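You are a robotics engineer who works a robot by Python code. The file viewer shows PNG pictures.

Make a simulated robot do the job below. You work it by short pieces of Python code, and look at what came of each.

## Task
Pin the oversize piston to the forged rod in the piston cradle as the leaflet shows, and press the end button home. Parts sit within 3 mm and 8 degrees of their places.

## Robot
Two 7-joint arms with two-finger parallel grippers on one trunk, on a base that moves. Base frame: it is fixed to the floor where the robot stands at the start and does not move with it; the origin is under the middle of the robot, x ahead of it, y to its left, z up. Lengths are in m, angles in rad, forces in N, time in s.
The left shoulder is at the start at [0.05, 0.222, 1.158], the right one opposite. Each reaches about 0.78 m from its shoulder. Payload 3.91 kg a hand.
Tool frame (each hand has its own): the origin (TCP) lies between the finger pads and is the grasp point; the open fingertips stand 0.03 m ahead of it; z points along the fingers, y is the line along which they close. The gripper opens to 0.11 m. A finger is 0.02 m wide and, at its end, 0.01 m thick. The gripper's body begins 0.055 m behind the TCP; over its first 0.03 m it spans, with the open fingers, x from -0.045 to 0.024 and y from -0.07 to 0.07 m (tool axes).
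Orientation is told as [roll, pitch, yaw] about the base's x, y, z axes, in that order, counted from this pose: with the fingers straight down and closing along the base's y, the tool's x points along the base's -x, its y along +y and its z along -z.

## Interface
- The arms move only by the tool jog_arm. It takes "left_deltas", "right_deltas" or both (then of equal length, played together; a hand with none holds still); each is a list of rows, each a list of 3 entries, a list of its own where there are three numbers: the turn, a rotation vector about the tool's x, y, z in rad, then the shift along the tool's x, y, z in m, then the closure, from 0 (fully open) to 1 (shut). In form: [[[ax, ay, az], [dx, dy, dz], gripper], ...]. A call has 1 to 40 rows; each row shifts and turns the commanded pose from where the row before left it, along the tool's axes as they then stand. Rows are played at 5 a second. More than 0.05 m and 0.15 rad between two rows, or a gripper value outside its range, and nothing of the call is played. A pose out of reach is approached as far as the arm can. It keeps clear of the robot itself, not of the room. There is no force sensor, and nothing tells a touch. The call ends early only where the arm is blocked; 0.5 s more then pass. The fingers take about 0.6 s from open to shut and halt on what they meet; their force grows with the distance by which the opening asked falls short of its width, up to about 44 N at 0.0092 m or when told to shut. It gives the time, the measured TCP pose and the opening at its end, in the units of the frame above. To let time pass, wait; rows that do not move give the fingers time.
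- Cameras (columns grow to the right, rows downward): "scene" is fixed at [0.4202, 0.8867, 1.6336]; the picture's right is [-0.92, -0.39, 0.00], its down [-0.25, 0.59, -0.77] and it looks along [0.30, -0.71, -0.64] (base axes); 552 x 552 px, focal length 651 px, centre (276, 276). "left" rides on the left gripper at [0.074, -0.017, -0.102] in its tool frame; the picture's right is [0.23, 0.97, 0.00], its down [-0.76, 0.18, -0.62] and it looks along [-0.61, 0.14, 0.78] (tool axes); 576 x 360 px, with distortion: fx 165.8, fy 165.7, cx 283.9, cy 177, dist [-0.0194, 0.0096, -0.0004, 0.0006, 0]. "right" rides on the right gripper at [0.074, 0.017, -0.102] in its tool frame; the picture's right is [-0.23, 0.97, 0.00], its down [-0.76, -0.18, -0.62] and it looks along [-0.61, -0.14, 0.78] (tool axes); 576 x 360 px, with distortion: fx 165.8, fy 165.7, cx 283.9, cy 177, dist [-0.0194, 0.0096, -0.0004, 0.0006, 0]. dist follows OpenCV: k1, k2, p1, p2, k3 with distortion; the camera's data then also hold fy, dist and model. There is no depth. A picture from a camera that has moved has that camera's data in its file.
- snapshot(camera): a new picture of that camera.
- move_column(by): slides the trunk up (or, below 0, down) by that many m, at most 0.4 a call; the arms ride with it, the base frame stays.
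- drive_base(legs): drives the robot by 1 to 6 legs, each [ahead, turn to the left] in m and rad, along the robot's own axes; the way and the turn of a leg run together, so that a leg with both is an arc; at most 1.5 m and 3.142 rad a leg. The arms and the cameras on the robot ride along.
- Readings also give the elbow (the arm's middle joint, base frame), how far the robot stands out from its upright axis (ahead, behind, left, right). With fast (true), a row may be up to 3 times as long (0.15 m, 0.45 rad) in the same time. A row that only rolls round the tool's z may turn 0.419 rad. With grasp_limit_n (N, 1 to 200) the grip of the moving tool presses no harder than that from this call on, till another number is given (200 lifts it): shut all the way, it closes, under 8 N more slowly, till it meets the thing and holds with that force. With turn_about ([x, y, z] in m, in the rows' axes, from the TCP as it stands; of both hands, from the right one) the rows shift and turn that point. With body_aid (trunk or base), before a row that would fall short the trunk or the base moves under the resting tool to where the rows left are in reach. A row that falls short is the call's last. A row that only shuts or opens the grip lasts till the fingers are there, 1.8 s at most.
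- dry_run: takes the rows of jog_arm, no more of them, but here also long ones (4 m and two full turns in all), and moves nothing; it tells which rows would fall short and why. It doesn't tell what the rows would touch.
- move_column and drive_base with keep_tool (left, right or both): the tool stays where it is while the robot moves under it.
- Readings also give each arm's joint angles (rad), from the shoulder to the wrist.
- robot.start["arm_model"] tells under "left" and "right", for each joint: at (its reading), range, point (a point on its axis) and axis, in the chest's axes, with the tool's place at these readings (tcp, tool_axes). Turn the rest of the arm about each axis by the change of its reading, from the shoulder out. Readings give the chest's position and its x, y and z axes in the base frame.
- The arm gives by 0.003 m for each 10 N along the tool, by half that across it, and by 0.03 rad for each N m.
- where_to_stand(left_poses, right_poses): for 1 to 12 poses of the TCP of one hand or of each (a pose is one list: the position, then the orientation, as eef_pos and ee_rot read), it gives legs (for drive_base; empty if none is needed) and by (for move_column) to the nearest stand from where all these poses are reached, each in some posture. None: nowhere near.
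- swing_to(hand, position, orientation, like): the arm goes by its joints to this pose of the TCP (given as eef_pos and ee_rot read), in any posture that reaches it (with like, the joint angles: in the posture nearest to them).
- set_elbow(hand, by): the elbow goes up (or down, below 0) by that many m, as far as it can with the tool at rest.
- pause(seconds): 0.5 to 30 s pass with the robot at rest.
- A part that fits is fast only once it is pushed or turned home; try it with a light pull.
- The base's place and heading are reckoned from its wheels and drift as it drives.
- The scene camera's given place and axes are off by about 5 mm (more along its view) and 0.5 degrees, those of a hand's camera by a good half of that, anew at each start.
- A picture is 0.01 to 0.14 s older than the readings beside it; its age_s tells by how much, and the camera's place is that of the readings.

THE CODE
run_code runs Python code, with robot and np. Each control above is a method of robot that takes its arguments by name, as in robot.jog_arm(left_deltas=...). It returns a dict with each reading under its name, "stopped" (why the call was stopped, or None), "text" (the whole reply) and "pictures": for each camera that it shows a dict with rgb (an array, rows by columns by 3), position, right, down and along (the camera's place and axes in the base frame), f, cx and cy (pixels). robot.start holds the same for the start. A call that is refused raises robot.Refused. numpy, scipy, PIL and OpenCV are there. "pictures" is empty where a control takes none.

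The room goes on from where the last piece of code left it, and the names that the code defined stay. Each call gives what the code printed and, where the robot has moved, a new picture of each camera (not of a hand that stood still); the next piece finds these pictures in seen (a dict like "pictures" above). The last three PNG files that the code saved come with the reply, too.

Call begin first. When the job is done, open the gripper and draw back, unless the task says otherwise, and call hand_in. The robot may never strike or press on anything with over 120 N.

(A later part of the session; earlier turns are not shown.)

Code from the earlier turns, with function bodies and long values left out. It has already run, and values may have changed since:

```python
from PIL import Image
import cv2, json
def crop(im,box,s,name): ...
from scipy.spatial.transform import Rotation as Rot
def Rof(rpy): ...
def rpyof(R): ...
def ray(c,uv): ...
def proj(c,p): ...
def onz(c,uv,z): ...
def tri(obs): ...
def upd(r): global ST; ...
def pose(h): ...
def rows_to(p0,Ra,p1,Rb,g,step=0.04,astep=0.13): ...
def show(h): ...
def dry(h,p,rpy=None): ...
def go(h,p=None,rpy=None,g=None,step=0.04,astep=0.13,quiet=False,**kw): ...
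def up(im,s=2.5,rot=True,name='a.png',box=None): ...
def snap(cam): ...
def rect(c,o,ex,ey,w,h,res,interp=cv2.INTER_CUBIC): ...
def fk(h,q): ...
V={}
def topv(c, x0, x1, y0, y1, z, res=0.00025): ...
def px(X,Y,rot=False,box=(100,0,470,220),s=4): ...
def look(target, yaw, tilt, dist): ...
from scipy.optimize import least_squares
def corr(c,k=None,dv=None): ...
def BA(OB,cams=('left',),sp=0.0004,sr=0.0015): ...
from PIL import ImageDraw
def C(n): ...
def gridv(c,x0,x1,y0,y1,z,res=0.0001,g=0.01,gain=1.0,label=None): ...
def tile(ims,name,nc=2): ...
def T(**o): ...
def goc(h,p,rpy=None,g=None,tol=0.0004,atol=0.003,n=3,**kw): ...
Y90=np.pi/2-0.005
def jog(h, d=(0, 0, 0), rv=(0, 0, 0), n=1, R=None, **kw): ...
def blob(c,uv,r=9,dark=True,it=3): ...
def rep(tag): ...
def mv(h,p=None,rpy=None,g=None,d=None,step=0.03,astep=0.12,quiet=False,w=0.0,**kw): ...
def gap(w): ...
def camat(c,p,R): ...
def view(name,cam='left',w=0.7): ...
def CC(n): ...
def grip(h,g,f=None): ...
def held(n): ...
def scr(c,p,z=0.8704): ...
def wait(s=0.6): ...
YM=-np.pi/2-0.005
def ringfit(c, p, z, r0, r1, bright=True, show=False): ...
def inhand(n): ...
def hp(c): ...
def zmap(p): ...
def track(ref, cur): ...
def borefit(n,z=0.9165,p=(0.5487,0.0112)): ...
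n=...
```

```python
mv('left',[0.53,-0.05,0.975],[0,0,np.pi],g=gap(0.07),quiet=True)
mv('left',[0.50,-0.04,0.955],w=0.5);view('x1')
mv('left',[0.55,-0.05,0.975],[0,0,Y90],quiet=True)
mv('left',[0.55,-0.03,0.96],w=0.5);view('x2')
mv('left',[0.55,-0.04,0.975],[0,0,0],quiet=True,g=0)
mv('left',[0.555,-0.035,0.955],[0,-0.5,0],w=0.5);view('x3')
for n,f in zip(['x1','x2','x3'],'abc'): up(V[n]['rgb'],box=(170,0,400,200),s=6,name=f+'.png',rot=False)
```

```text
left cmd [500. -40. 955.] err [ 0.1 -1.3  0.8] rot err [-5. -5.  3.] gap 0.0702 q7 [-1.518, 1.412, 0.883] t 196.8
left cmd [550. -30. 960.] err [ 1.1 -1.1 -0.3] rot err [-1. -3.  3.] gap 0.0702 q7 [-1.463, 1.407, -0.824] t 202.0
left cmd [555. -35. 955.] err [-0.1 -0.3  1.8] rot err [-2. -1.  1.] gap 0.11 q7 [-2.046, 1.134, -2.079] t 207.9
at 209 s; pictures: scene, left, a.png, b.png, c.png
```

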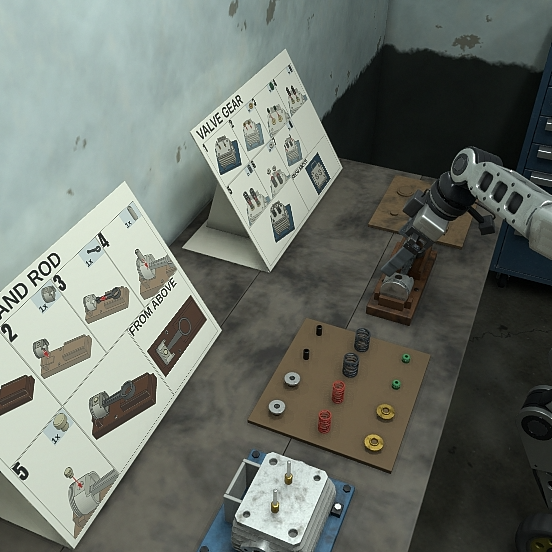

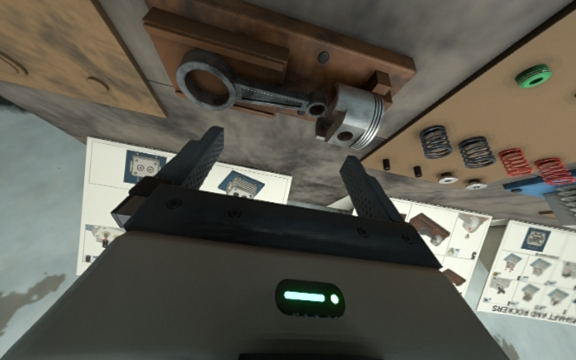

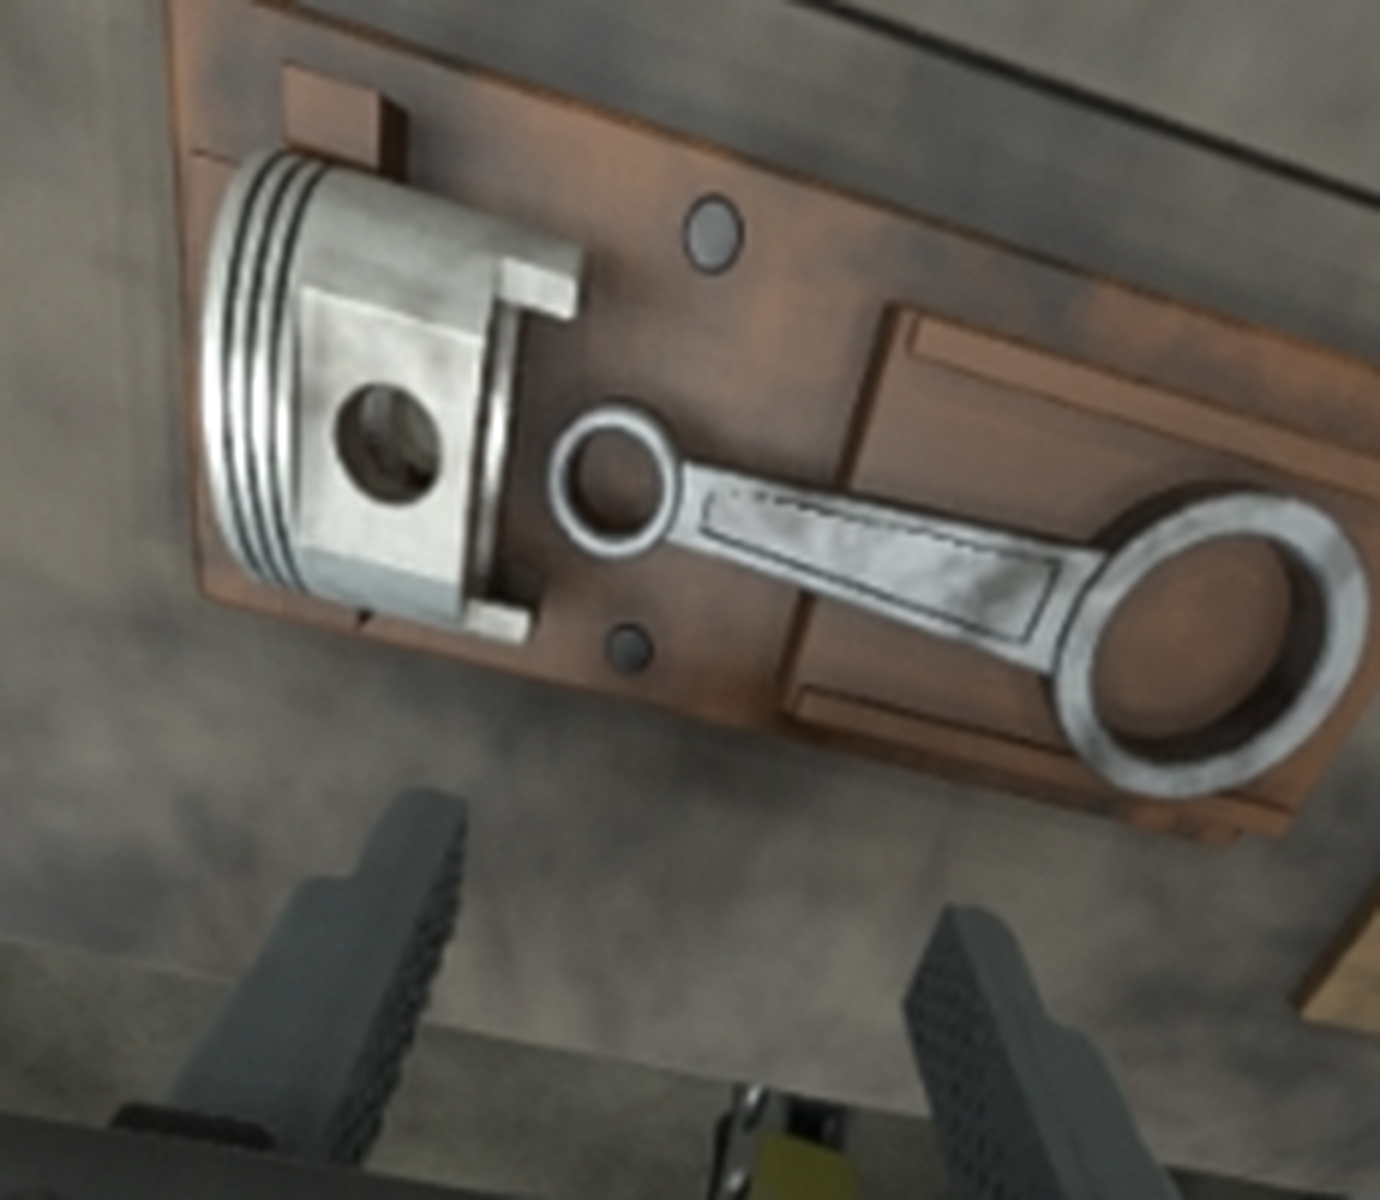

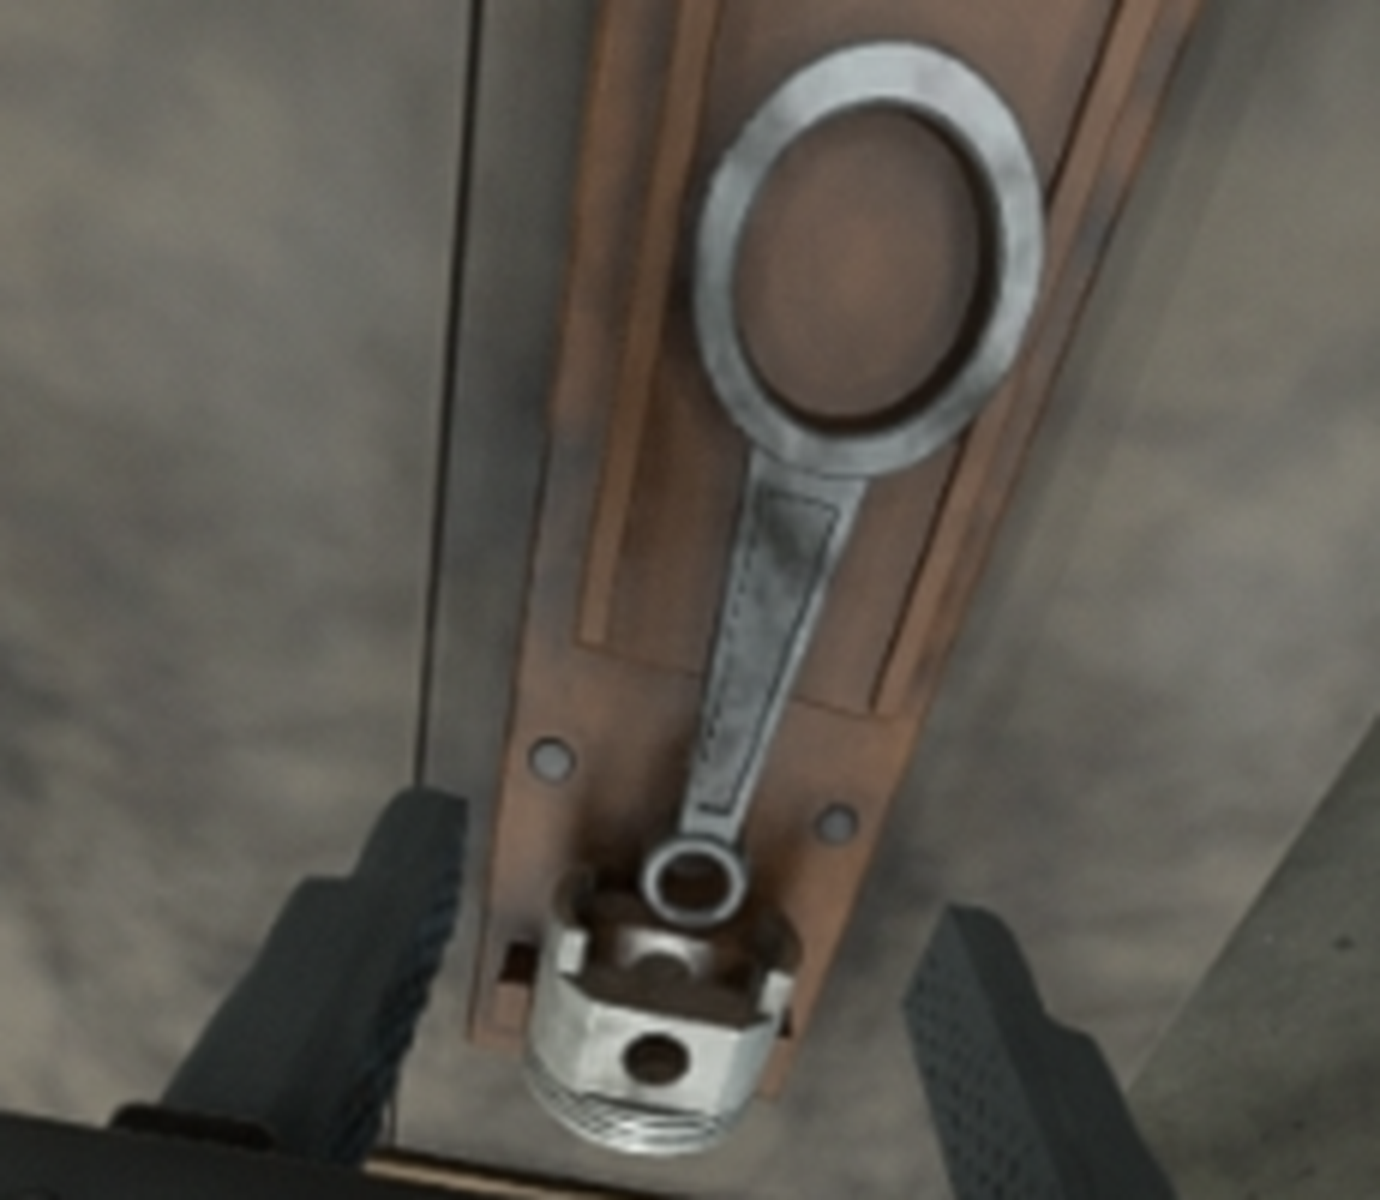

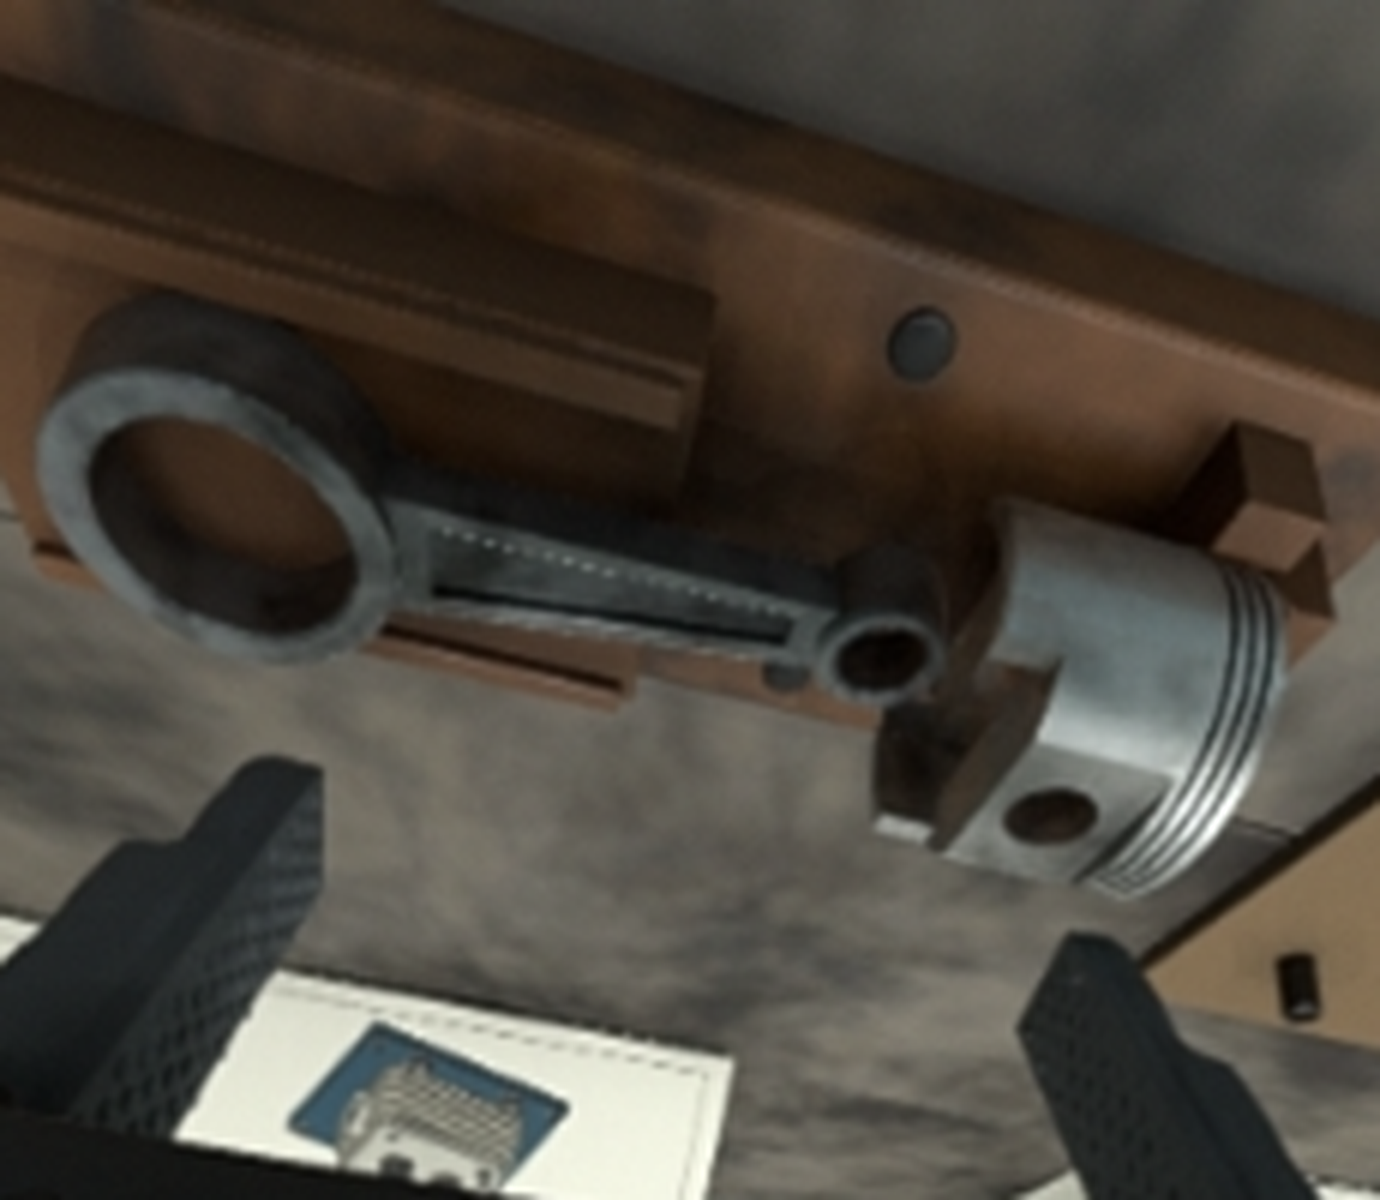

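```python
def p6(X_,Y_): return px(X_,Y_,box=(170,0,400,200),s=6)
def TC(**o):
    p,e=tri([(CC(n),uv) for n,uv in o.items()]);print(np.round(p*1000,1),np.concatenate(e));return p
print('sA');TC(x1=p6(630,648),x2=p6(837,824),x3=p6(921,344))
print('sB');TC(x1=p6(713,233),x2=p6(552,760))
print('small');TC(x1=p6(615,481),x2=p6(694,882),x3=p6(880,659))
print('bore');TC(x1=p6(388,443),x2=p6(656,1059),x3=p6(1051,816))
for z in (0.897,0.899,0.901,0.903):
    print(z,[ (np.round(q[:2]*1000,1).tolist(),s) for q,s in [ringfit(CC(n),[0.549,-0.109],z,0.017,0.0215) for n in ('x1','x2','x3')]])
    print('   ',[ (np.round(q[:2]*1000,1).tolist(),s) for q,s in [ringfit(CC(n),[0.549,-0.016],z,0.0068,0.0093) for n in ('x1','x2','x3')]])
def sidev(c,x,y0,y1,z0,z1,res=0.0001,gain=1.6):
    im=rect(c,[x,y1,z1],[0,-1,0],[0,0,-1],y1-y0,z1-z0,res);im=np.clip(255*(im/255.)**(1/gain),0,255).astype(np.uint8);I=Image.fromarray(im);d=ImageDraw.Draw(I,'RGBA')
    for z in np.arange(np.ceil(z0/.005-1e-6)*.005,z1,.005):
        r=(z1-z)/res;d.line([(0,r),(I.width,r)],fill=(0,255,255,60));d.text((2,r-11),'%.0f'%(z*1000),fill=(255,255,0))
    for y in np.arange(np.ceil(y0/.01-1e-6)*.01,y1,.01):
        r=(y1-y)/res;d.line([(r,0),(r,I.height)],fill=(0,255,255,60));d.text((r+2,2),'%.0f'%(y*1000),fill=(255,255,0))
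    return I
def frontv(c,y,x0,x1,z0,z1,res=0.0001,gain=1.6):
    im=rect(c,[x0,y,z1],[1,0,0],[0,0,-1],x1-x0,z1-z0,res);im=np.clip(255*(im/255.)**(1/gain),0,255).astype(np.uint8);I=Image.fromarray(im);d=ImageDraw.Draw(I,'RGBA')
    for z in np.arange(np.ceil(z0/.005-1e-6)*.005,z1,.005):
        r=(z1-z)/res;d.line([(0,r),(I.width,r)],fill=(0,255,255,60));d.text((2,r-11),'%.0f'%(z*1000),fill=(255,255,0))
    for x in np.arange(np.ceil(x0/.01-1e-6)*.01,x1,.01):
        r=(x-x0)/res;d.line([(r,0),(r,I.height)],fill=(0,255,255,60));d.text((r+2,2),'%.0f'%(x*1000),fill=(255,255,0))
    return I
tile([frontv(CC('q4'),0.0008,0.52,0.58,0.865,0.925),sidev(CC('x3'),0.540,-0.04,0.02,0.865,0.925)],'a.png')
```

```text
sA
[518.6 -22.5 869.2] [ 0.2 -0.1  0.2 -0.3  0.6  0.4]
sB
[578.6 -22.7 870.1] [ 0. -0.  0.  0.]
small
[547.8 -15.7 893.9] [ 0.1  0.2  0.  -0.5  0.6  0.4]
bore
[548.7  11.7 914.7] [ 0.2  0.1  0.  -0.4  0.6  0.4]
0.897 [([546.1, -110.7], 0.65), ([546.1, -108.1], 0.62), ([552.0, -111.1], 0.42)]
    [([547.6, -15.4], 0.77), ([547.9, -16.2], 0.85), ([546.0, -17.0], 0.52)]
0.899 [([546.4, -109.5], 0.71), ([546.1, -107.8], 0.67), ([550.1, -109.8], 0.46)]
    [([547.9, -15.5], 0.76), ([548.1, -17.2], 0.84), ([546.0, -17.9], 0.22)]
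0.901 [([546.7, -108.4], 0.76), ([546.5, -107.6], 0.7), ([548.3, -108.7], 0.5)]
    [([548.3, -15.6], 0.75), ([548.4, -18.3], 0.82), ([552.1, -12.9], 0.03)]
0.903 [([547.0, -107.3], 0.8), ([546.8, -107.4], 0.72), ([546.5, -107.7], 0.52)]
    [([548.6, -15.7], 0.73), ([548.6, -19.0], 0.77), ([552.1, -12.9], 0.1)]
at 209 s; pictures: a.png
```

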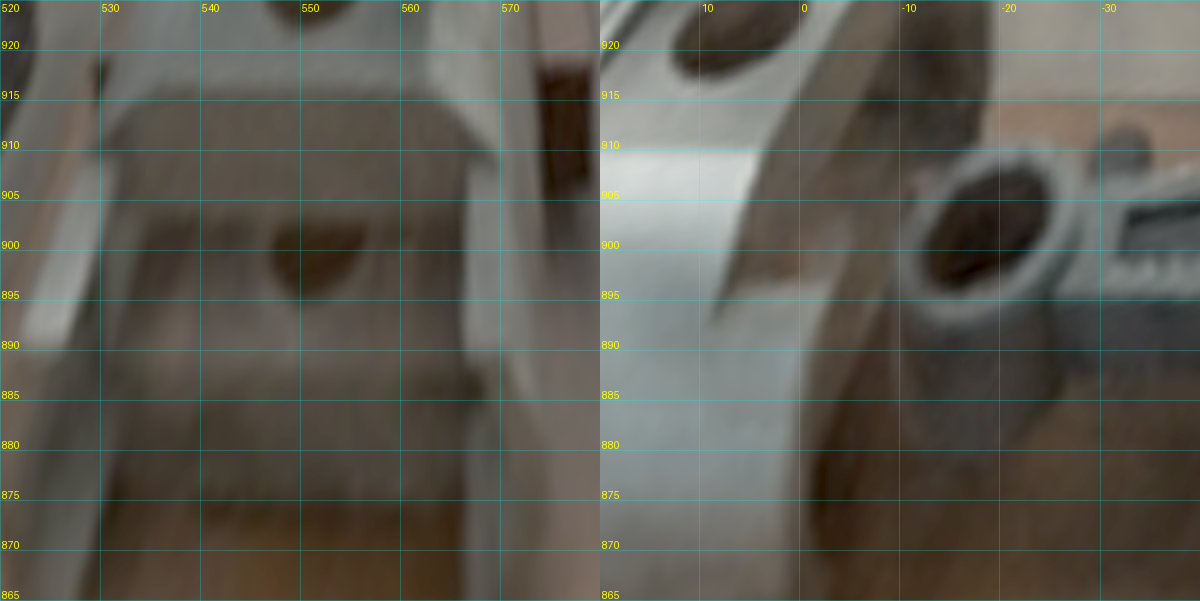

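```python
mv('left',[0.55,-0.06,0.985],[0,0,0],quiet=True,g=gap(0.062))
mv('left',[0.55,-0.08,0.985],[0,0,2.4],quiet=True)
mv('left',[0.5482,-0.103,0.965],[0,0,YM],w=0.5)
mv('left',[0.5482,-0.103,0.940],step=0.01,w=0.5);view('y1')
print(ringfit(CC('y1'),[0.549,-0.109],0.9035,0.017,0.0215),ringfit(CC('y1'),[0.549,-0.016],0.8945,0.0068,0.0093))
gridv(CC('y1'),0.505,0.595,-0.15,0.0,0.9035,gain=1.3,res=0.00012).save('a.png')
```

```text
left cmd [ 548.2 -103.   965. ] err [ 0.  -1.4  0.7] rot err [-5. -4.  1.] gap 0.0625 q7 [-1.377, 1.302, 2.496] t 219.4
left cmd [ 548.2 -103.   940. ] err [-0.2 -0.5  2.1] rot err [-5. -4. -1.] gap 0.0625 q7 [-1.415, 1.246, 2.506] t 220.9
(array([ 0.5475, -0.1071,  0.9035]), 0.54) (array([ 0.5484, -0.0156,  0.8945]), 0.79)
at 222 s; pictures: scene, left, a.png
```

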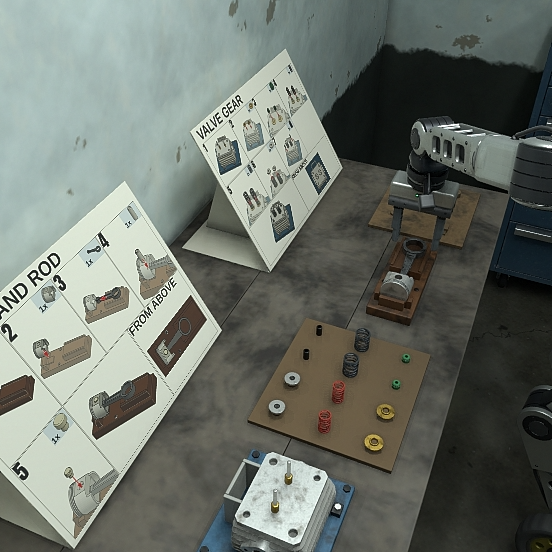

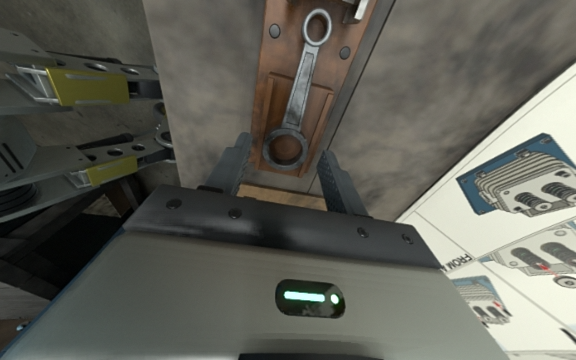

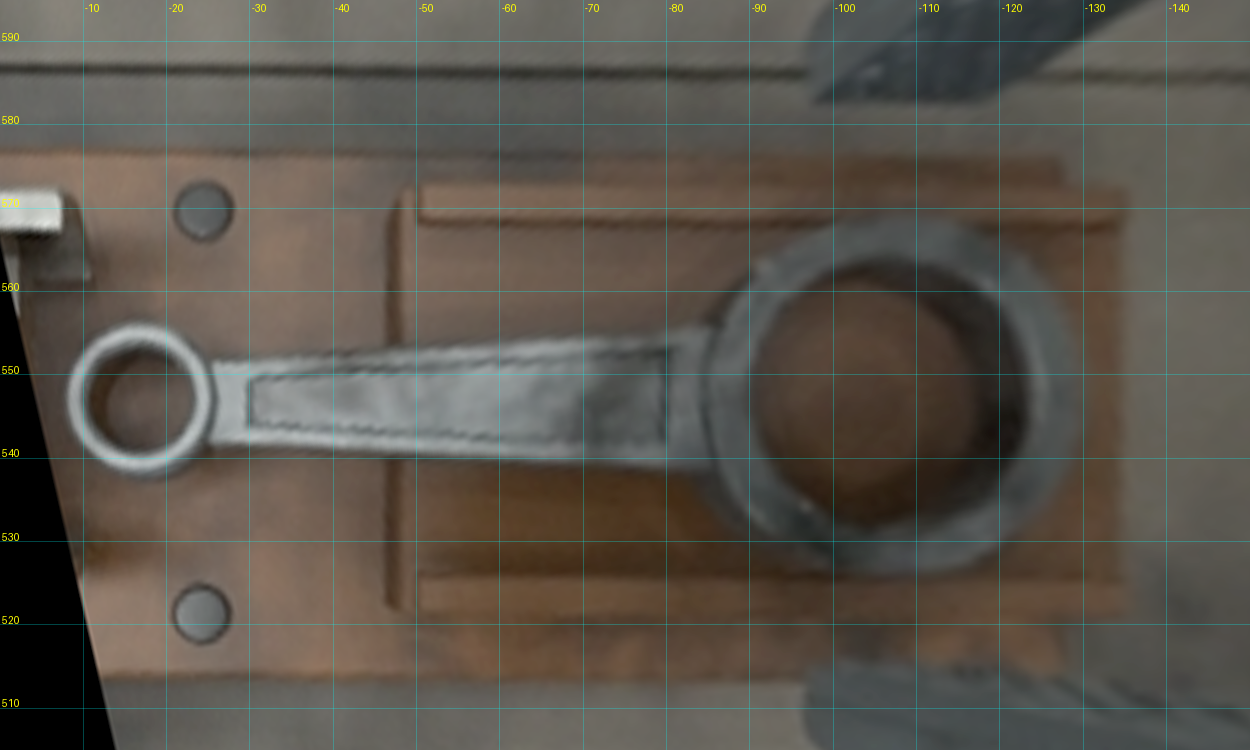

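```python
def circ(c,p,z,r,w=0.0016,sign=1,arc=None):
    # fit of a circular edge on plane z; sign=1: brighter outside
    res=0.0001;h=r+0.006;im=topv(c,p[0]-h,p[0]+h,p[1]-h,p[1]+h,z,res).astype(np.float32).mean(2)
    im=cv2.GaussianBlur(im,(0,0),1.5);cx=cy=h/res;rr=r/res
    for it in range(4):
        pts=[]
        for a in (np.linspace(0,2*np.pi,72,endpoint=False) if arc is None else np.linspace(*arc,60)):
            t=np.arange(rr-w/res,rr+w/res,0.25);v=cv2.remap(im,(cx+t*np.cos(a)).astype(np.float32)[None],(cy+t*np.sin(a)).astype(np.float32)[None],cv2.INTER_CUBIC)[0]
            gq=cv2.GaussianBlur(np.gradient(v)[None],(0,0),4)[0];k=np.argmax(sign*gq);pts.append([cx+t[k]*np.cos(a),cy+t[k]*np.sin(a)])
        pts=np.array(pts);s=least_squares(lambda x:np.hypot(pts[:,0]-x[0],pts[:,1]-x[1])-x[2],[cx,cy,rr],loss='cauchy');cx,cy,rr=s.x
    return np.array([p[0]+h-cy*res,p[1]+h-cx*res,z]),2*rr*res
def small(n,z,p):
    q,s=ringfit(CC(n),p,z,0.0068,0.0093);a,da=circ(CC(n),q,z,0.0094,0.0012,-1);b,db=circ(CC(n),q,z,0.0067,0.0012,1)
    print(n,'small',np.round(a*1000,2),np.round(b*1000,2),'dias',round(da*1000,2),round(db*1000,2),'mean',round((da+db)*500,2));return (a+b)/2
small('w2',0.9026,[0.5487,-0.017]);small('w3',0.8939,[0.548,-0.016]);small('x1',0.8939,[0.548,-0.016]);small('y1',0.8939,[0.548,-0.016])
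mv('left',[0.5478,-0.103,0.9265],step=0.004,w=0.5);view('y2');small('y2',0.8939,[0.548,-0.016])
grip('left',1.0,7);wait(1);view('y3');track('y2','y3');small('y3',0.8939,[0.548,-0.016])
for z in (0.925,0.9235,0.922):
    mv('left',[0.5478,-0.103,z],step=0.001,w=0.5);n='y%d'%round(z*1e4);view(n);track('y2',n);small(n,0.9015,[0.548,-0.015])
tile([gridv(CC(n),0.515,0.585,-0.14,0.02,0.9015,gain=1.3,res=0.00014,label=n) for n in ('y3','y9235','y9220')],'a.png',1)
```

```text
w2 small [548.64 -17.17 902.6 ] [548.68 -17.18 902.6 ] dias 18.44 15.12 mean 16.78
w3 small [548.42 -16.16 893.9 ] [548.38 -16.17 893.9 ] dias 18.37 15.12 mean 16.75
x1 small [547.22 -15.34 893.9 ] [547.25 -15.42 893.9 ] dias 18.25 14.8 mean 16.52
y1 small [548.45 -15.69 893.9 ] [548.45 -15.68 893.9 ] dias 18.17 14.93 mean 16.55
left cmd [ 547.8 -103.   926.5] err [ 0.1 -0.6  0. ] rot err [-5. -4. -1.] gap 0.0625 q7 [-1.447, 1.237, 2.513] t 223.2
y2 small [548.18 -15.6  893.9 ] [548.24 -15.54 893.9 ] dias 18.17 14.97 mean 16.57
gap 0.0434 [ 0.1 -0.6 -0.4]
  y3 cmd [ 547.8 -103.   926.5] real-cmd [-0.07 -0.02 -0.65] rot [ 0.7 -0.  -0.1] n 186 med 0.07
y3 small [548.32 -15.55 893.9 ] [548.37 -15.51 893.9 ] dias 18.26 15.03 mean 16.65
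left cmd [ 547.8 -103.   925. ] err [ 0.2 -0.7  1.7] rot err [-3. -4. -1.] gap 0.0434 q7 [-1.449, 1.236, 2.515] t 229.3
  y9250 cmd [ 547.8 -103.   925. ] real-cmd [-0.17 -0.07  0.49] rot [-0.5 -1.3 -0.2] n 186 med 0.09
y9250 small [547.24 -16.32 901.5 ] [547.28 -16.28 901.5 ] dias 17.24 14.19 mean 15.72
left cmd [ 547.8 -103.   923.5] err [-1.  -2.4  2.2] rot err [-5. -4. -1.] gap 0.0433 q7 [-1.45, 1.232, 2.515] t 231.0
  y9235 cmd [ 547.8 -103.   923.5] real-cmd [-0.19 -0.39  0.91] rot [-1.3 -0.8 -0.2] n 186 med 0.12
y9235 small [547.76 -15.96 901.5 ] [547.78 -15.96 901.5 ] dias 17.78 14.67 mean 16.23
left cmd [ 547.8 -103.   922. ] err [-0.8 -2.1  3.3] rot err [-5. -2. -1.] gap 0.0433 q7 [-1.449, 1.232, 2.512] t 232.9
  y9220 cmd [ 547.8 -103.   922. ] real-cmd [ 0.03 -0.26  2.07] rot [-1.2  0.9 -0.3] n 186 med 0.12
y9220 small [547.67 -16.04 901.5 ] [547.66 -16.06 901.5 ] dias 17.77 14.61 mean 16.19
at 234 s; pictures: scene, left, a.png
```

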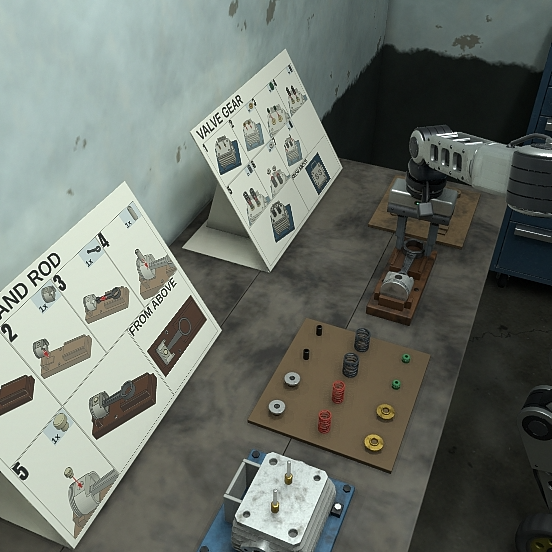

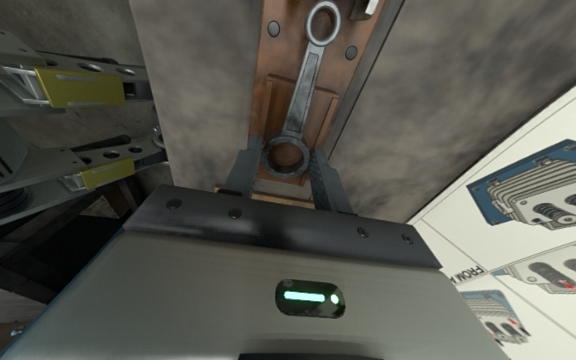

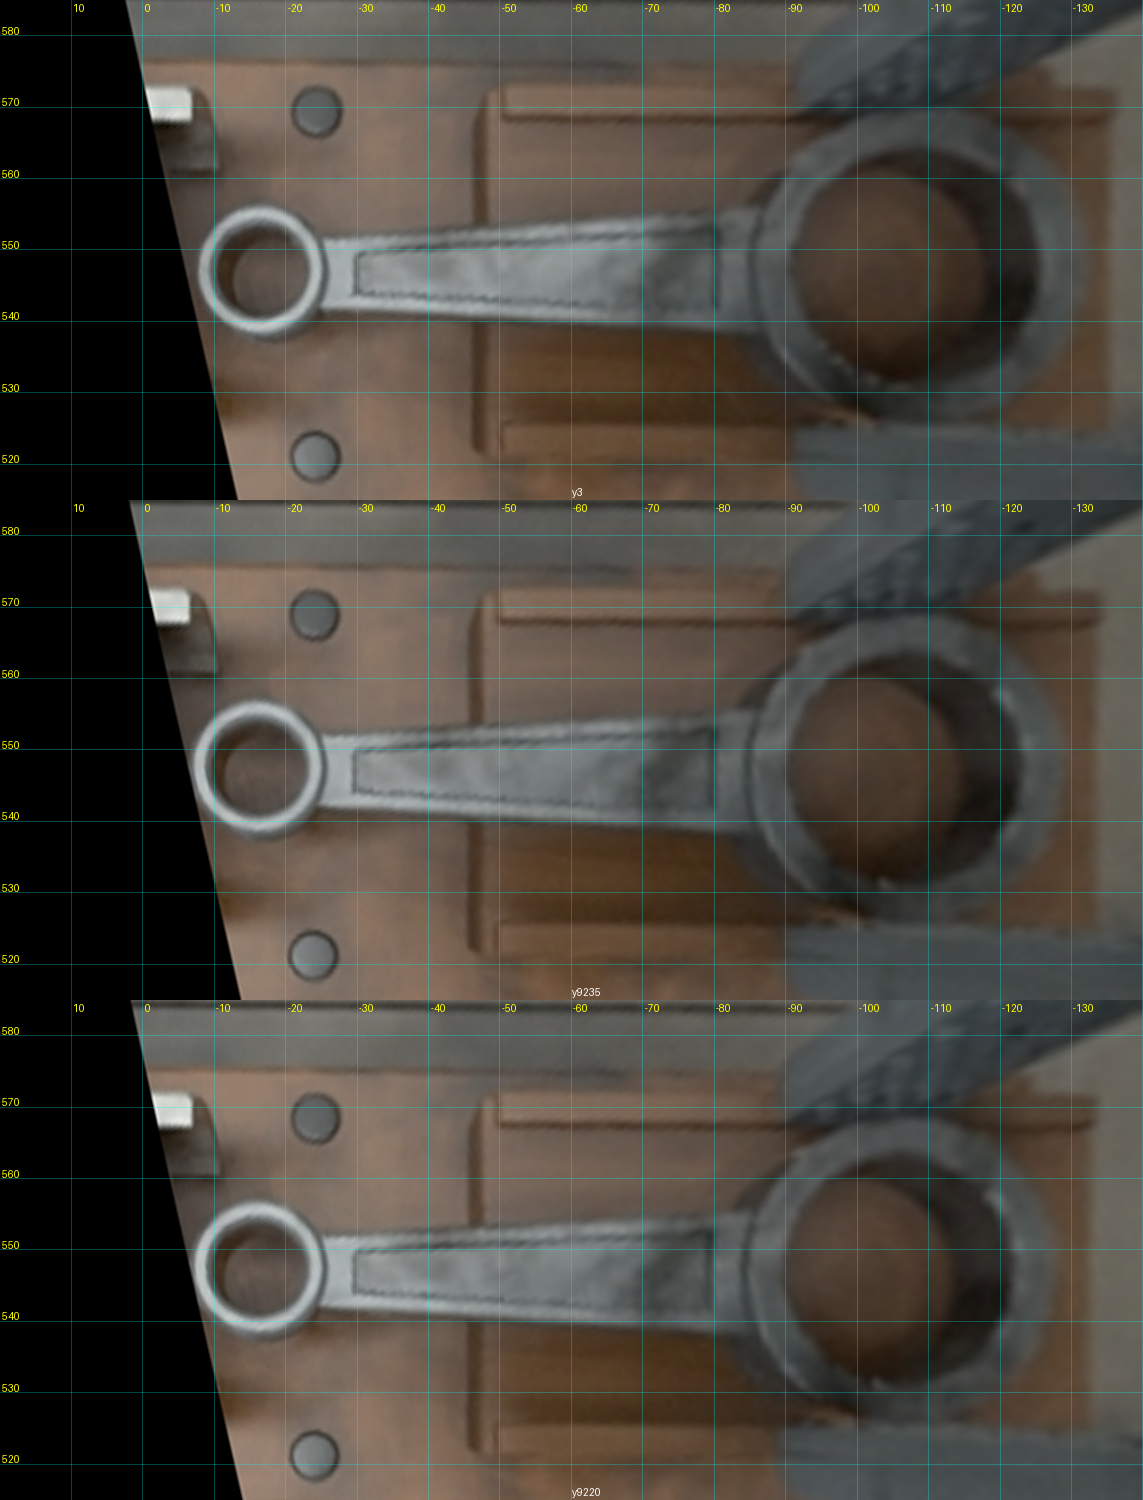

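```python
def smallz(n,ref='y2',p=None):
    e=track(ref,n);pc,R=V[n]['cmd'];c=camat(V[n],pc+e[:3],Rot.from_rotvec(e[3:]).as_matrix()@R)
    z=0.9012;q,s=ringfit(c,pc+[0,0.087,0] if p is None else p,z,0.0068,0.0093);a,da=circ(c,q,z,0.0092,0.0012,-1);b,db=circ(c,q,z,0.0073,0.0012,1)
    k=16.57/((da+db)*500);o=c['position'];q=o+((a+b)/2-o)*k;print('    small end top',np.round(q*1000,2),'rel cmd',np.round((q-pc)*1000,2));return q,e
for n in ('y2','y3','y9250','y9235','y9220'): smallz(n)
mv('left',[0.5478,-0.103,0.921],w=0.5);view('z1');smallz('z1')
grip('left',1.0,44);view('z2');q,e=smallz('z2')
```

```text
y2 cmd [ 547.8 -103.   926.5] real-cmd [0. 0. 0.] rot [-0.  0. -0.] n 186 med 0.0
    small end top [548.21 -15.57 893.91] rel cmd [  0.41  87.43 -32.59]
  y3 cmd [ 547.8 -103.   926.5] real-cmd [-0.07 -0.02 -0.65] rot [ 0.7 -0.  -0.1] n 186 med 0.07
    small end top [548.2  -15.59 893.95] rel cmd [  0.4   87.41 -32.55]
  y9250 cmd [ 547.8 -103.   925. ] real-cmd [-0.17 -0.07  0.49] rot [-0.5 -1.3 -0.2] n 186 med 0.09
    small end top [548.1  -15.65 895.1 ] rel cmd [  0.3   87.35 -29.9 ]
  y9235 cmd [ 547.8 -103.   923.5] real-cmd [-0.19 -0.39  0.91] rot [-1.3 -0.8 -0.2] n 186 med 0.12
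    small end top [548.01 -16.09 899.64] rel cmd [  0.21  86.91 -23.86]
  y9220 cmd [ 547.8 -103.   922. ] real-cmd [ 0.03 -0.26  2.07] rot [-1.2  0.9 -0.3] n 186 med 0.12
    small end top [548.12 -16.01 900.56] rel cmd [  0.32  86.99 -21.44]
left cmd [ 547.8 -103.   921. ] err [-0.8 -2.1  4.3] rot err [-5. -2. -1.] gap 0.0433 q7 [-1.447, 1.232, 2.51] t 234.4
  z1 cmd [ 547.8 -103.   921. ] real-cmd [ 0.06 -0.22  3.05] rot [-1.9  1.6 -0.6] n 186 med 0.12
    small end top [548.16 -15.98 900.54] rel cmd [  0.36  87.02 -20.46]
gap 0.0428 [-0.8 -2.1  4.3]
  z2 cmd [ 547.8 -103.   921. ] real-cmd [ 0.01 -0.2   2.97] rot [-2.8  1.4 -1.2] n 186 med 0.13
    small end top [548.26 -15.98 900.46] rel cmd [  0.46  87.02 -20.54]
at 237 s; pictures: scene
```

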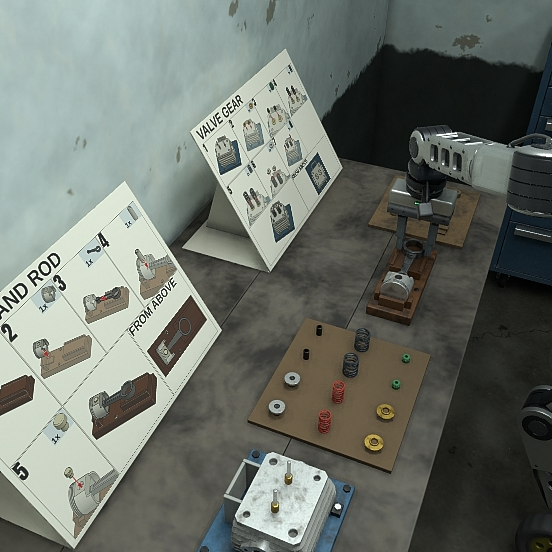

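```python
mv('left',[0.5482,-0.103,0.9243],w=0.5,step=0.001);view('z3');smallz('z3')
mv('left',[0.5482,-0.098,0.9243],w=0.5,step=0.002);view('z4');smallz('z4')
gridv(CC('z4'),0.515,0.585,-0.14,0.02,0.9155,gain=1.3,res=0.00012).save('a.png')
```

```text
left cmd [ 548.2 -103.   924.3] err [ 0.3 -0.8  1.2] rot err [-7.  0.  1.] gap 0.0428 q7 [-1.447, 1.232, 2.508] t 238.6
  z3 cmd [ 548.2 -103.   924.3] real-cmd [ 0.8   0.3  -0.27] rot [-1.7  2.2 -0.8] n 186 med 0.12
    small end top [549.37 -15.46 900.62] rel cmd [  1.17  87.54 -23.68]
left cmd [548.2 -98.  924.3] err [ 0.2 -1.   0.8] rot err [-7.  0.  1.] gap 0.0428 q7 [-1.449, 1.236, 2.496] t 240.6
  z4 cmd [548.2 -98.  924.3] real-cmd [ 0.82  0.13 -0.31] rot [-2.2  1.2 -1.1] n 186 med 0.15
    small end top [549.32 -10.65 900.57] rel cmd [  1.12  87.35 -23.73]
at 241 s; pictures: scene, left, a.png
```

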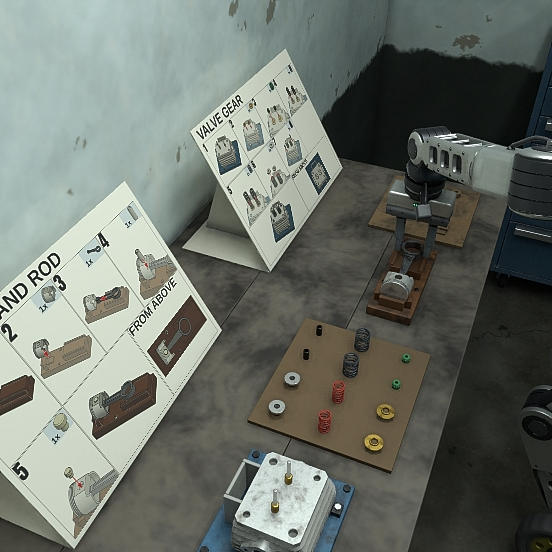

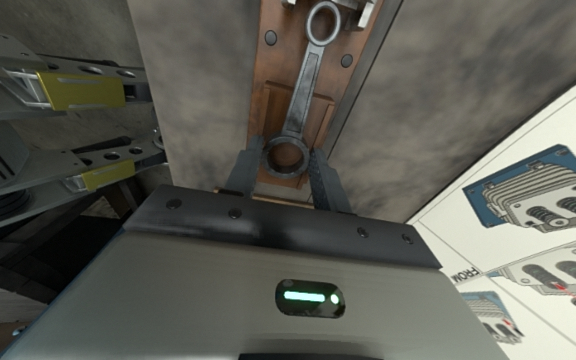

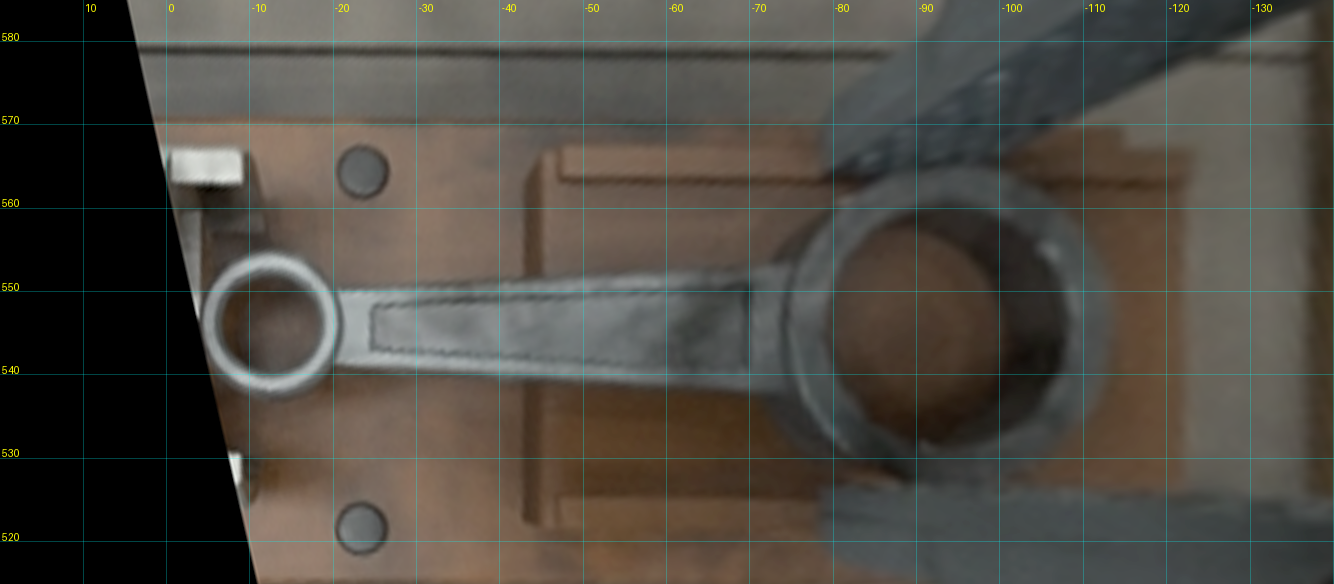

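```python
def real(n,ref):
    e=track(ref,n);pc,R=V[n]['cmd'];return camat(V[n],pc+e[:3],Rot.from_rotvec(e[3:]).as_matrix()@R),e
def skirt(c):
    im=topv(c,0.5665,0.569,-0.014,-0.003,0.9065,0.0001).astype(np.float32).mean(2).mean(0);g=cv2.GaussianBlur(np.gradient(im)[None],(0,0),3)[0]
    return -3-np.argmin(g)*0.1
c,e=real('z4','y2');s0=skirt(c);print('skirt',s0)
for y in (-0.0965,-0.095,-0.0935,-0.092,-0.090):
    mv('left',[0.5478,y,0.9247],w=0.5,quiet=True);n='a%d'%round(-y*1e4);view(n);c,e=real(n,'y2');s=skirt(c);print('   skirt',s)
    if s-s0>0.8 or e[1]<-0.001:break
gridv(c,0.515,0.585,-0.14,0.02,0.9155,gain=1.3,res=0.00012).save('a.png')
```

```text
z4 cmd [548.2 -98.  924.3] real-cmd [ 0.82  0.13 -0.31] rot [-2.2  1.2 -1.1] n 186 med 0.15
skirt -7.7
  a965 cmd [547.8 -96.5 924.7] real-cmd [ 0.59 -0.15 -0.69] rot [-2.7  1.4 -0.6] n 186 med 0.17
   skirt -7.800000000000001
  a950 cmd [547.8 -95.  924.7] real-cmd [-0.17  0.12 -0.78] rot [-1.7  1.1 -0.6] n 186 med 0.18
   skirt -7.9
  a935 cmd [547.8 -93.5 924.7] real-cmd [ 0.41  0.02 -0.78] rot [-2.5  0.8 -0.6] n 186 med 0.21
   skirt -7.9
  a920 cmd [547.8 -92.  924.7] real-cmd [ 0.88 -0.17 -0.75] rot [-2.1  1.3 -1. ] n 186 med 0.22
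   skirt -7.9
  a900 cmd [547.8 -90.  924.7] real-cmd [-0.02 -0.48 -0.98] rot [-0.8 -0.2 -0.3] n 186 med 0.24
   skirt -8.100000000000001
at 250 s; pictures: scene, left, a.png
```

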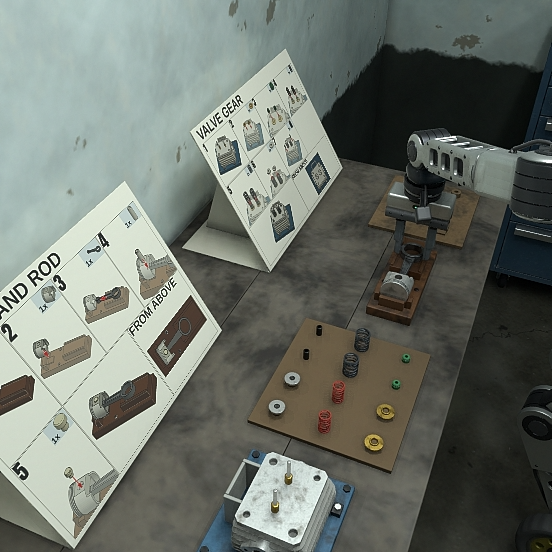

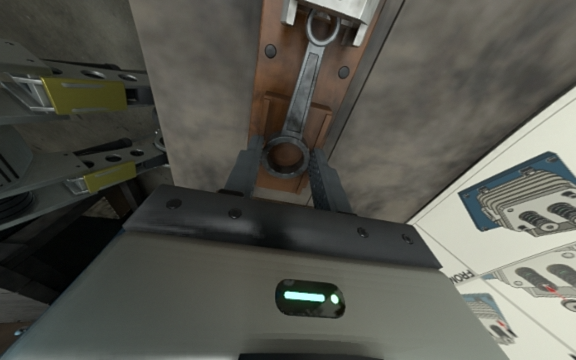

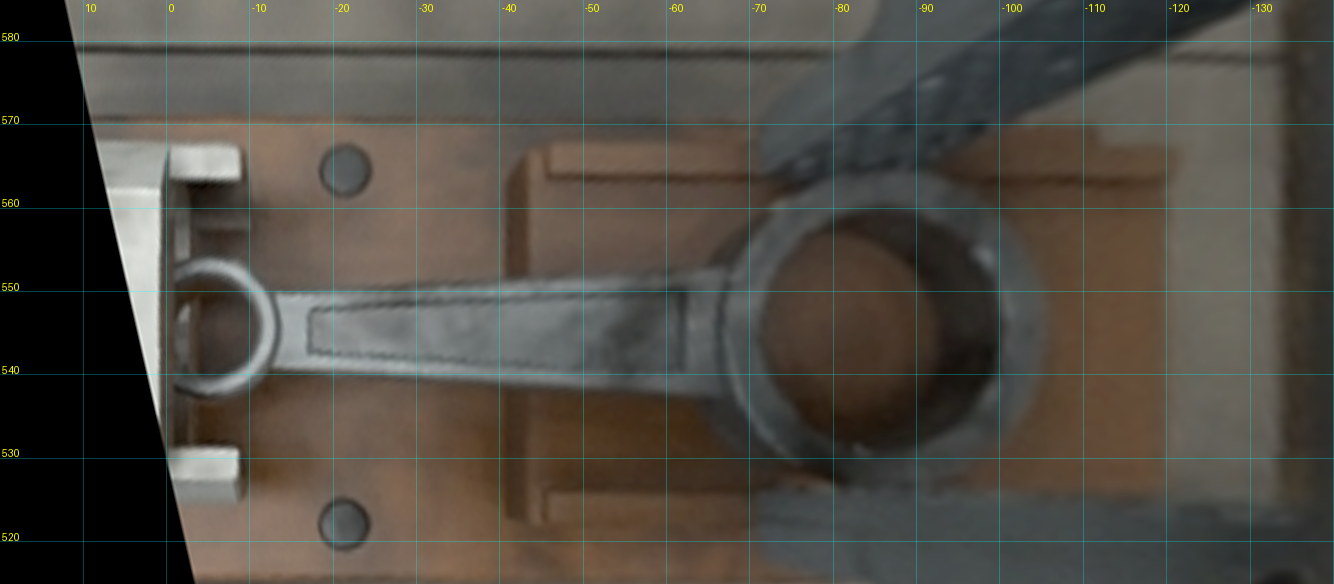

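```python
def smallcam(n):
    c=CC(n);pc,R=V[n]['cmd'];z=0.9012;q,s=ringfit(c,pc+[0,0.087,0],z,0.0068,0.0093);a,da=circ(c,q,z,0.0092,0.0012,-1);b,db=circ(c,q,z,0.0073,0.0012,1)
    k=16.57/((da+db)*500);o=c['position'];q=o+((a+b)/2-o)*k;return R.T@(q-pc)
SM=np.mean([smallcam(n) for n in ('z3','z4')],0);print(SM)
for y in (-0.086,-0.082,-0.079):
    mv('left',[0.5481,y,0.9247],w=0.5,step=0.002,quiet=True);n='a%d'%round(-y*1e4);view(n);c,e=real(n,'a900');s=skirt(c);print('   skirt',s)
    if s-s0>1.0 or e[1]<-0.001:break
pc,R=V[n]['cmd'];print('small',(pc+R@SM)*1000)
tile([gridv(CC(n),0.525,0.575,-0.025,0.025,z,gain=1.3,res=0.00007,g=0.005) for z in (0.9155,0.901)],'a.png')
```

```text
[ 0.0873 -0.0001  0.0232]
  a860 cmd [548.1 -86.  924.7] real-cmd [0.92 0.2  0.06] rot [-1.9 -0.1 -0.3] n 166 med 0.12
   skirt -7.4
  a820 cmd [548.1 -82.  924.7] real-cmd [ 0.65 -0.23  0.07] rot [-1.1 -0.1 -0.1] n 164 med 0.16
   skirt -7.5
  a790 cmd [548.1 -79.  924.7] real-cmd [0.64 0.82 0.11] rot [-2.8 -0.1  0.1] n 165 med 0.21
   skirt -7.6000000000000005
small [548.3872   8.2722 901.4993]
at 256 s; pictures: scene, left, a.png
```

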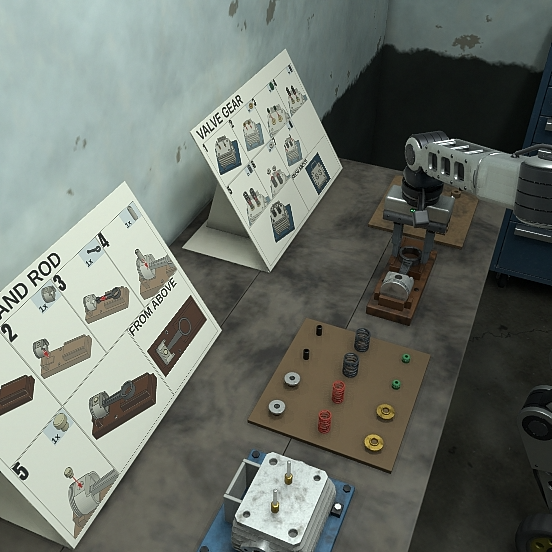

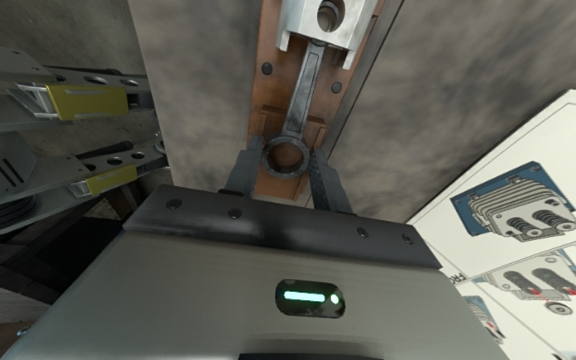

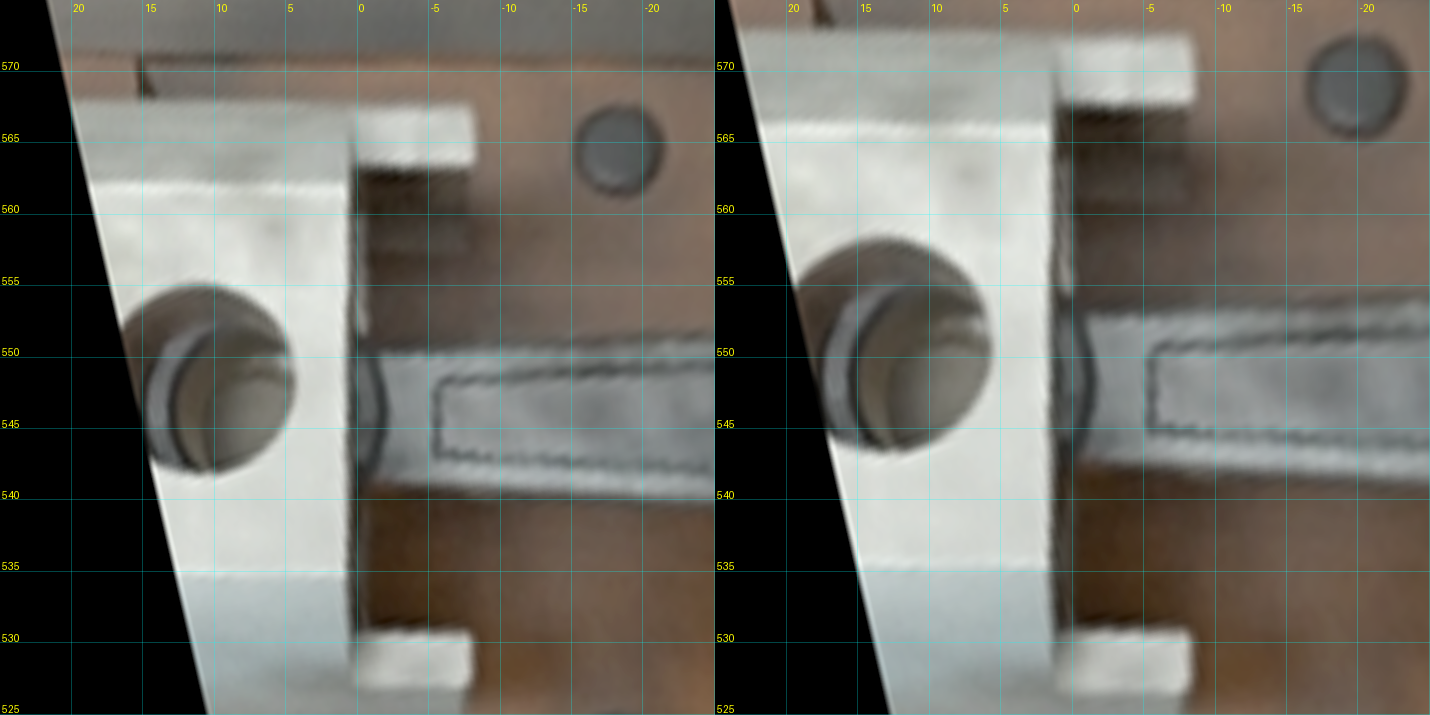

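```python
def chk(n):
    pc,R=V[n]['cmd'];b,d=circ(CC(n),[0.5484,0.011],0.9158,0.0066,0.0015,1,arc=(-2.0,2.0));s=pc+R@SM;print('bore',np.round(b*1000,2),round(d*1000,2),'small',np.round(s*1000,2),'diff',np.round((b-s)[:2]*1000,2));return (b-s)[:2]
dd=chk('a790')
mv('left',d=[dd[0],dd[1],0],w=0.5,step=0.0015);view('b1');track('a790','b1');dd=chk('b1')
tile([gridv(CC('b1'),0.525,0.575,-0.025,0.025,z,gain=1.3,res=0.00007,g=0.005) for z in (0.9155,0.901)],'a.png')
```

```text
bore [548.39  10.94 915.8 ] 13.29 small [548.39   8.27 901.5 ] diff [0.   2.67]
left cmd [548.1 -76.3 924.7] err [ 1.2 -0.7  1. ] rot err [-7.  1. -0.] gap 0.0428 q7 [-1.459, 1.25, 2.442] t 256.7
  b1 cmd [548.1 -76.3 924.7] real-cmd [-0.03 -0.14  0.03] rot [ 0.4 -0.  -0. ] n 176 med 0.09
bore [548.41  11.   915.8 ] 13.29 small [548.39  10.94 901.5 ] diff [0.02 0.06]
at 257 s; pictures: scene, a.png
```

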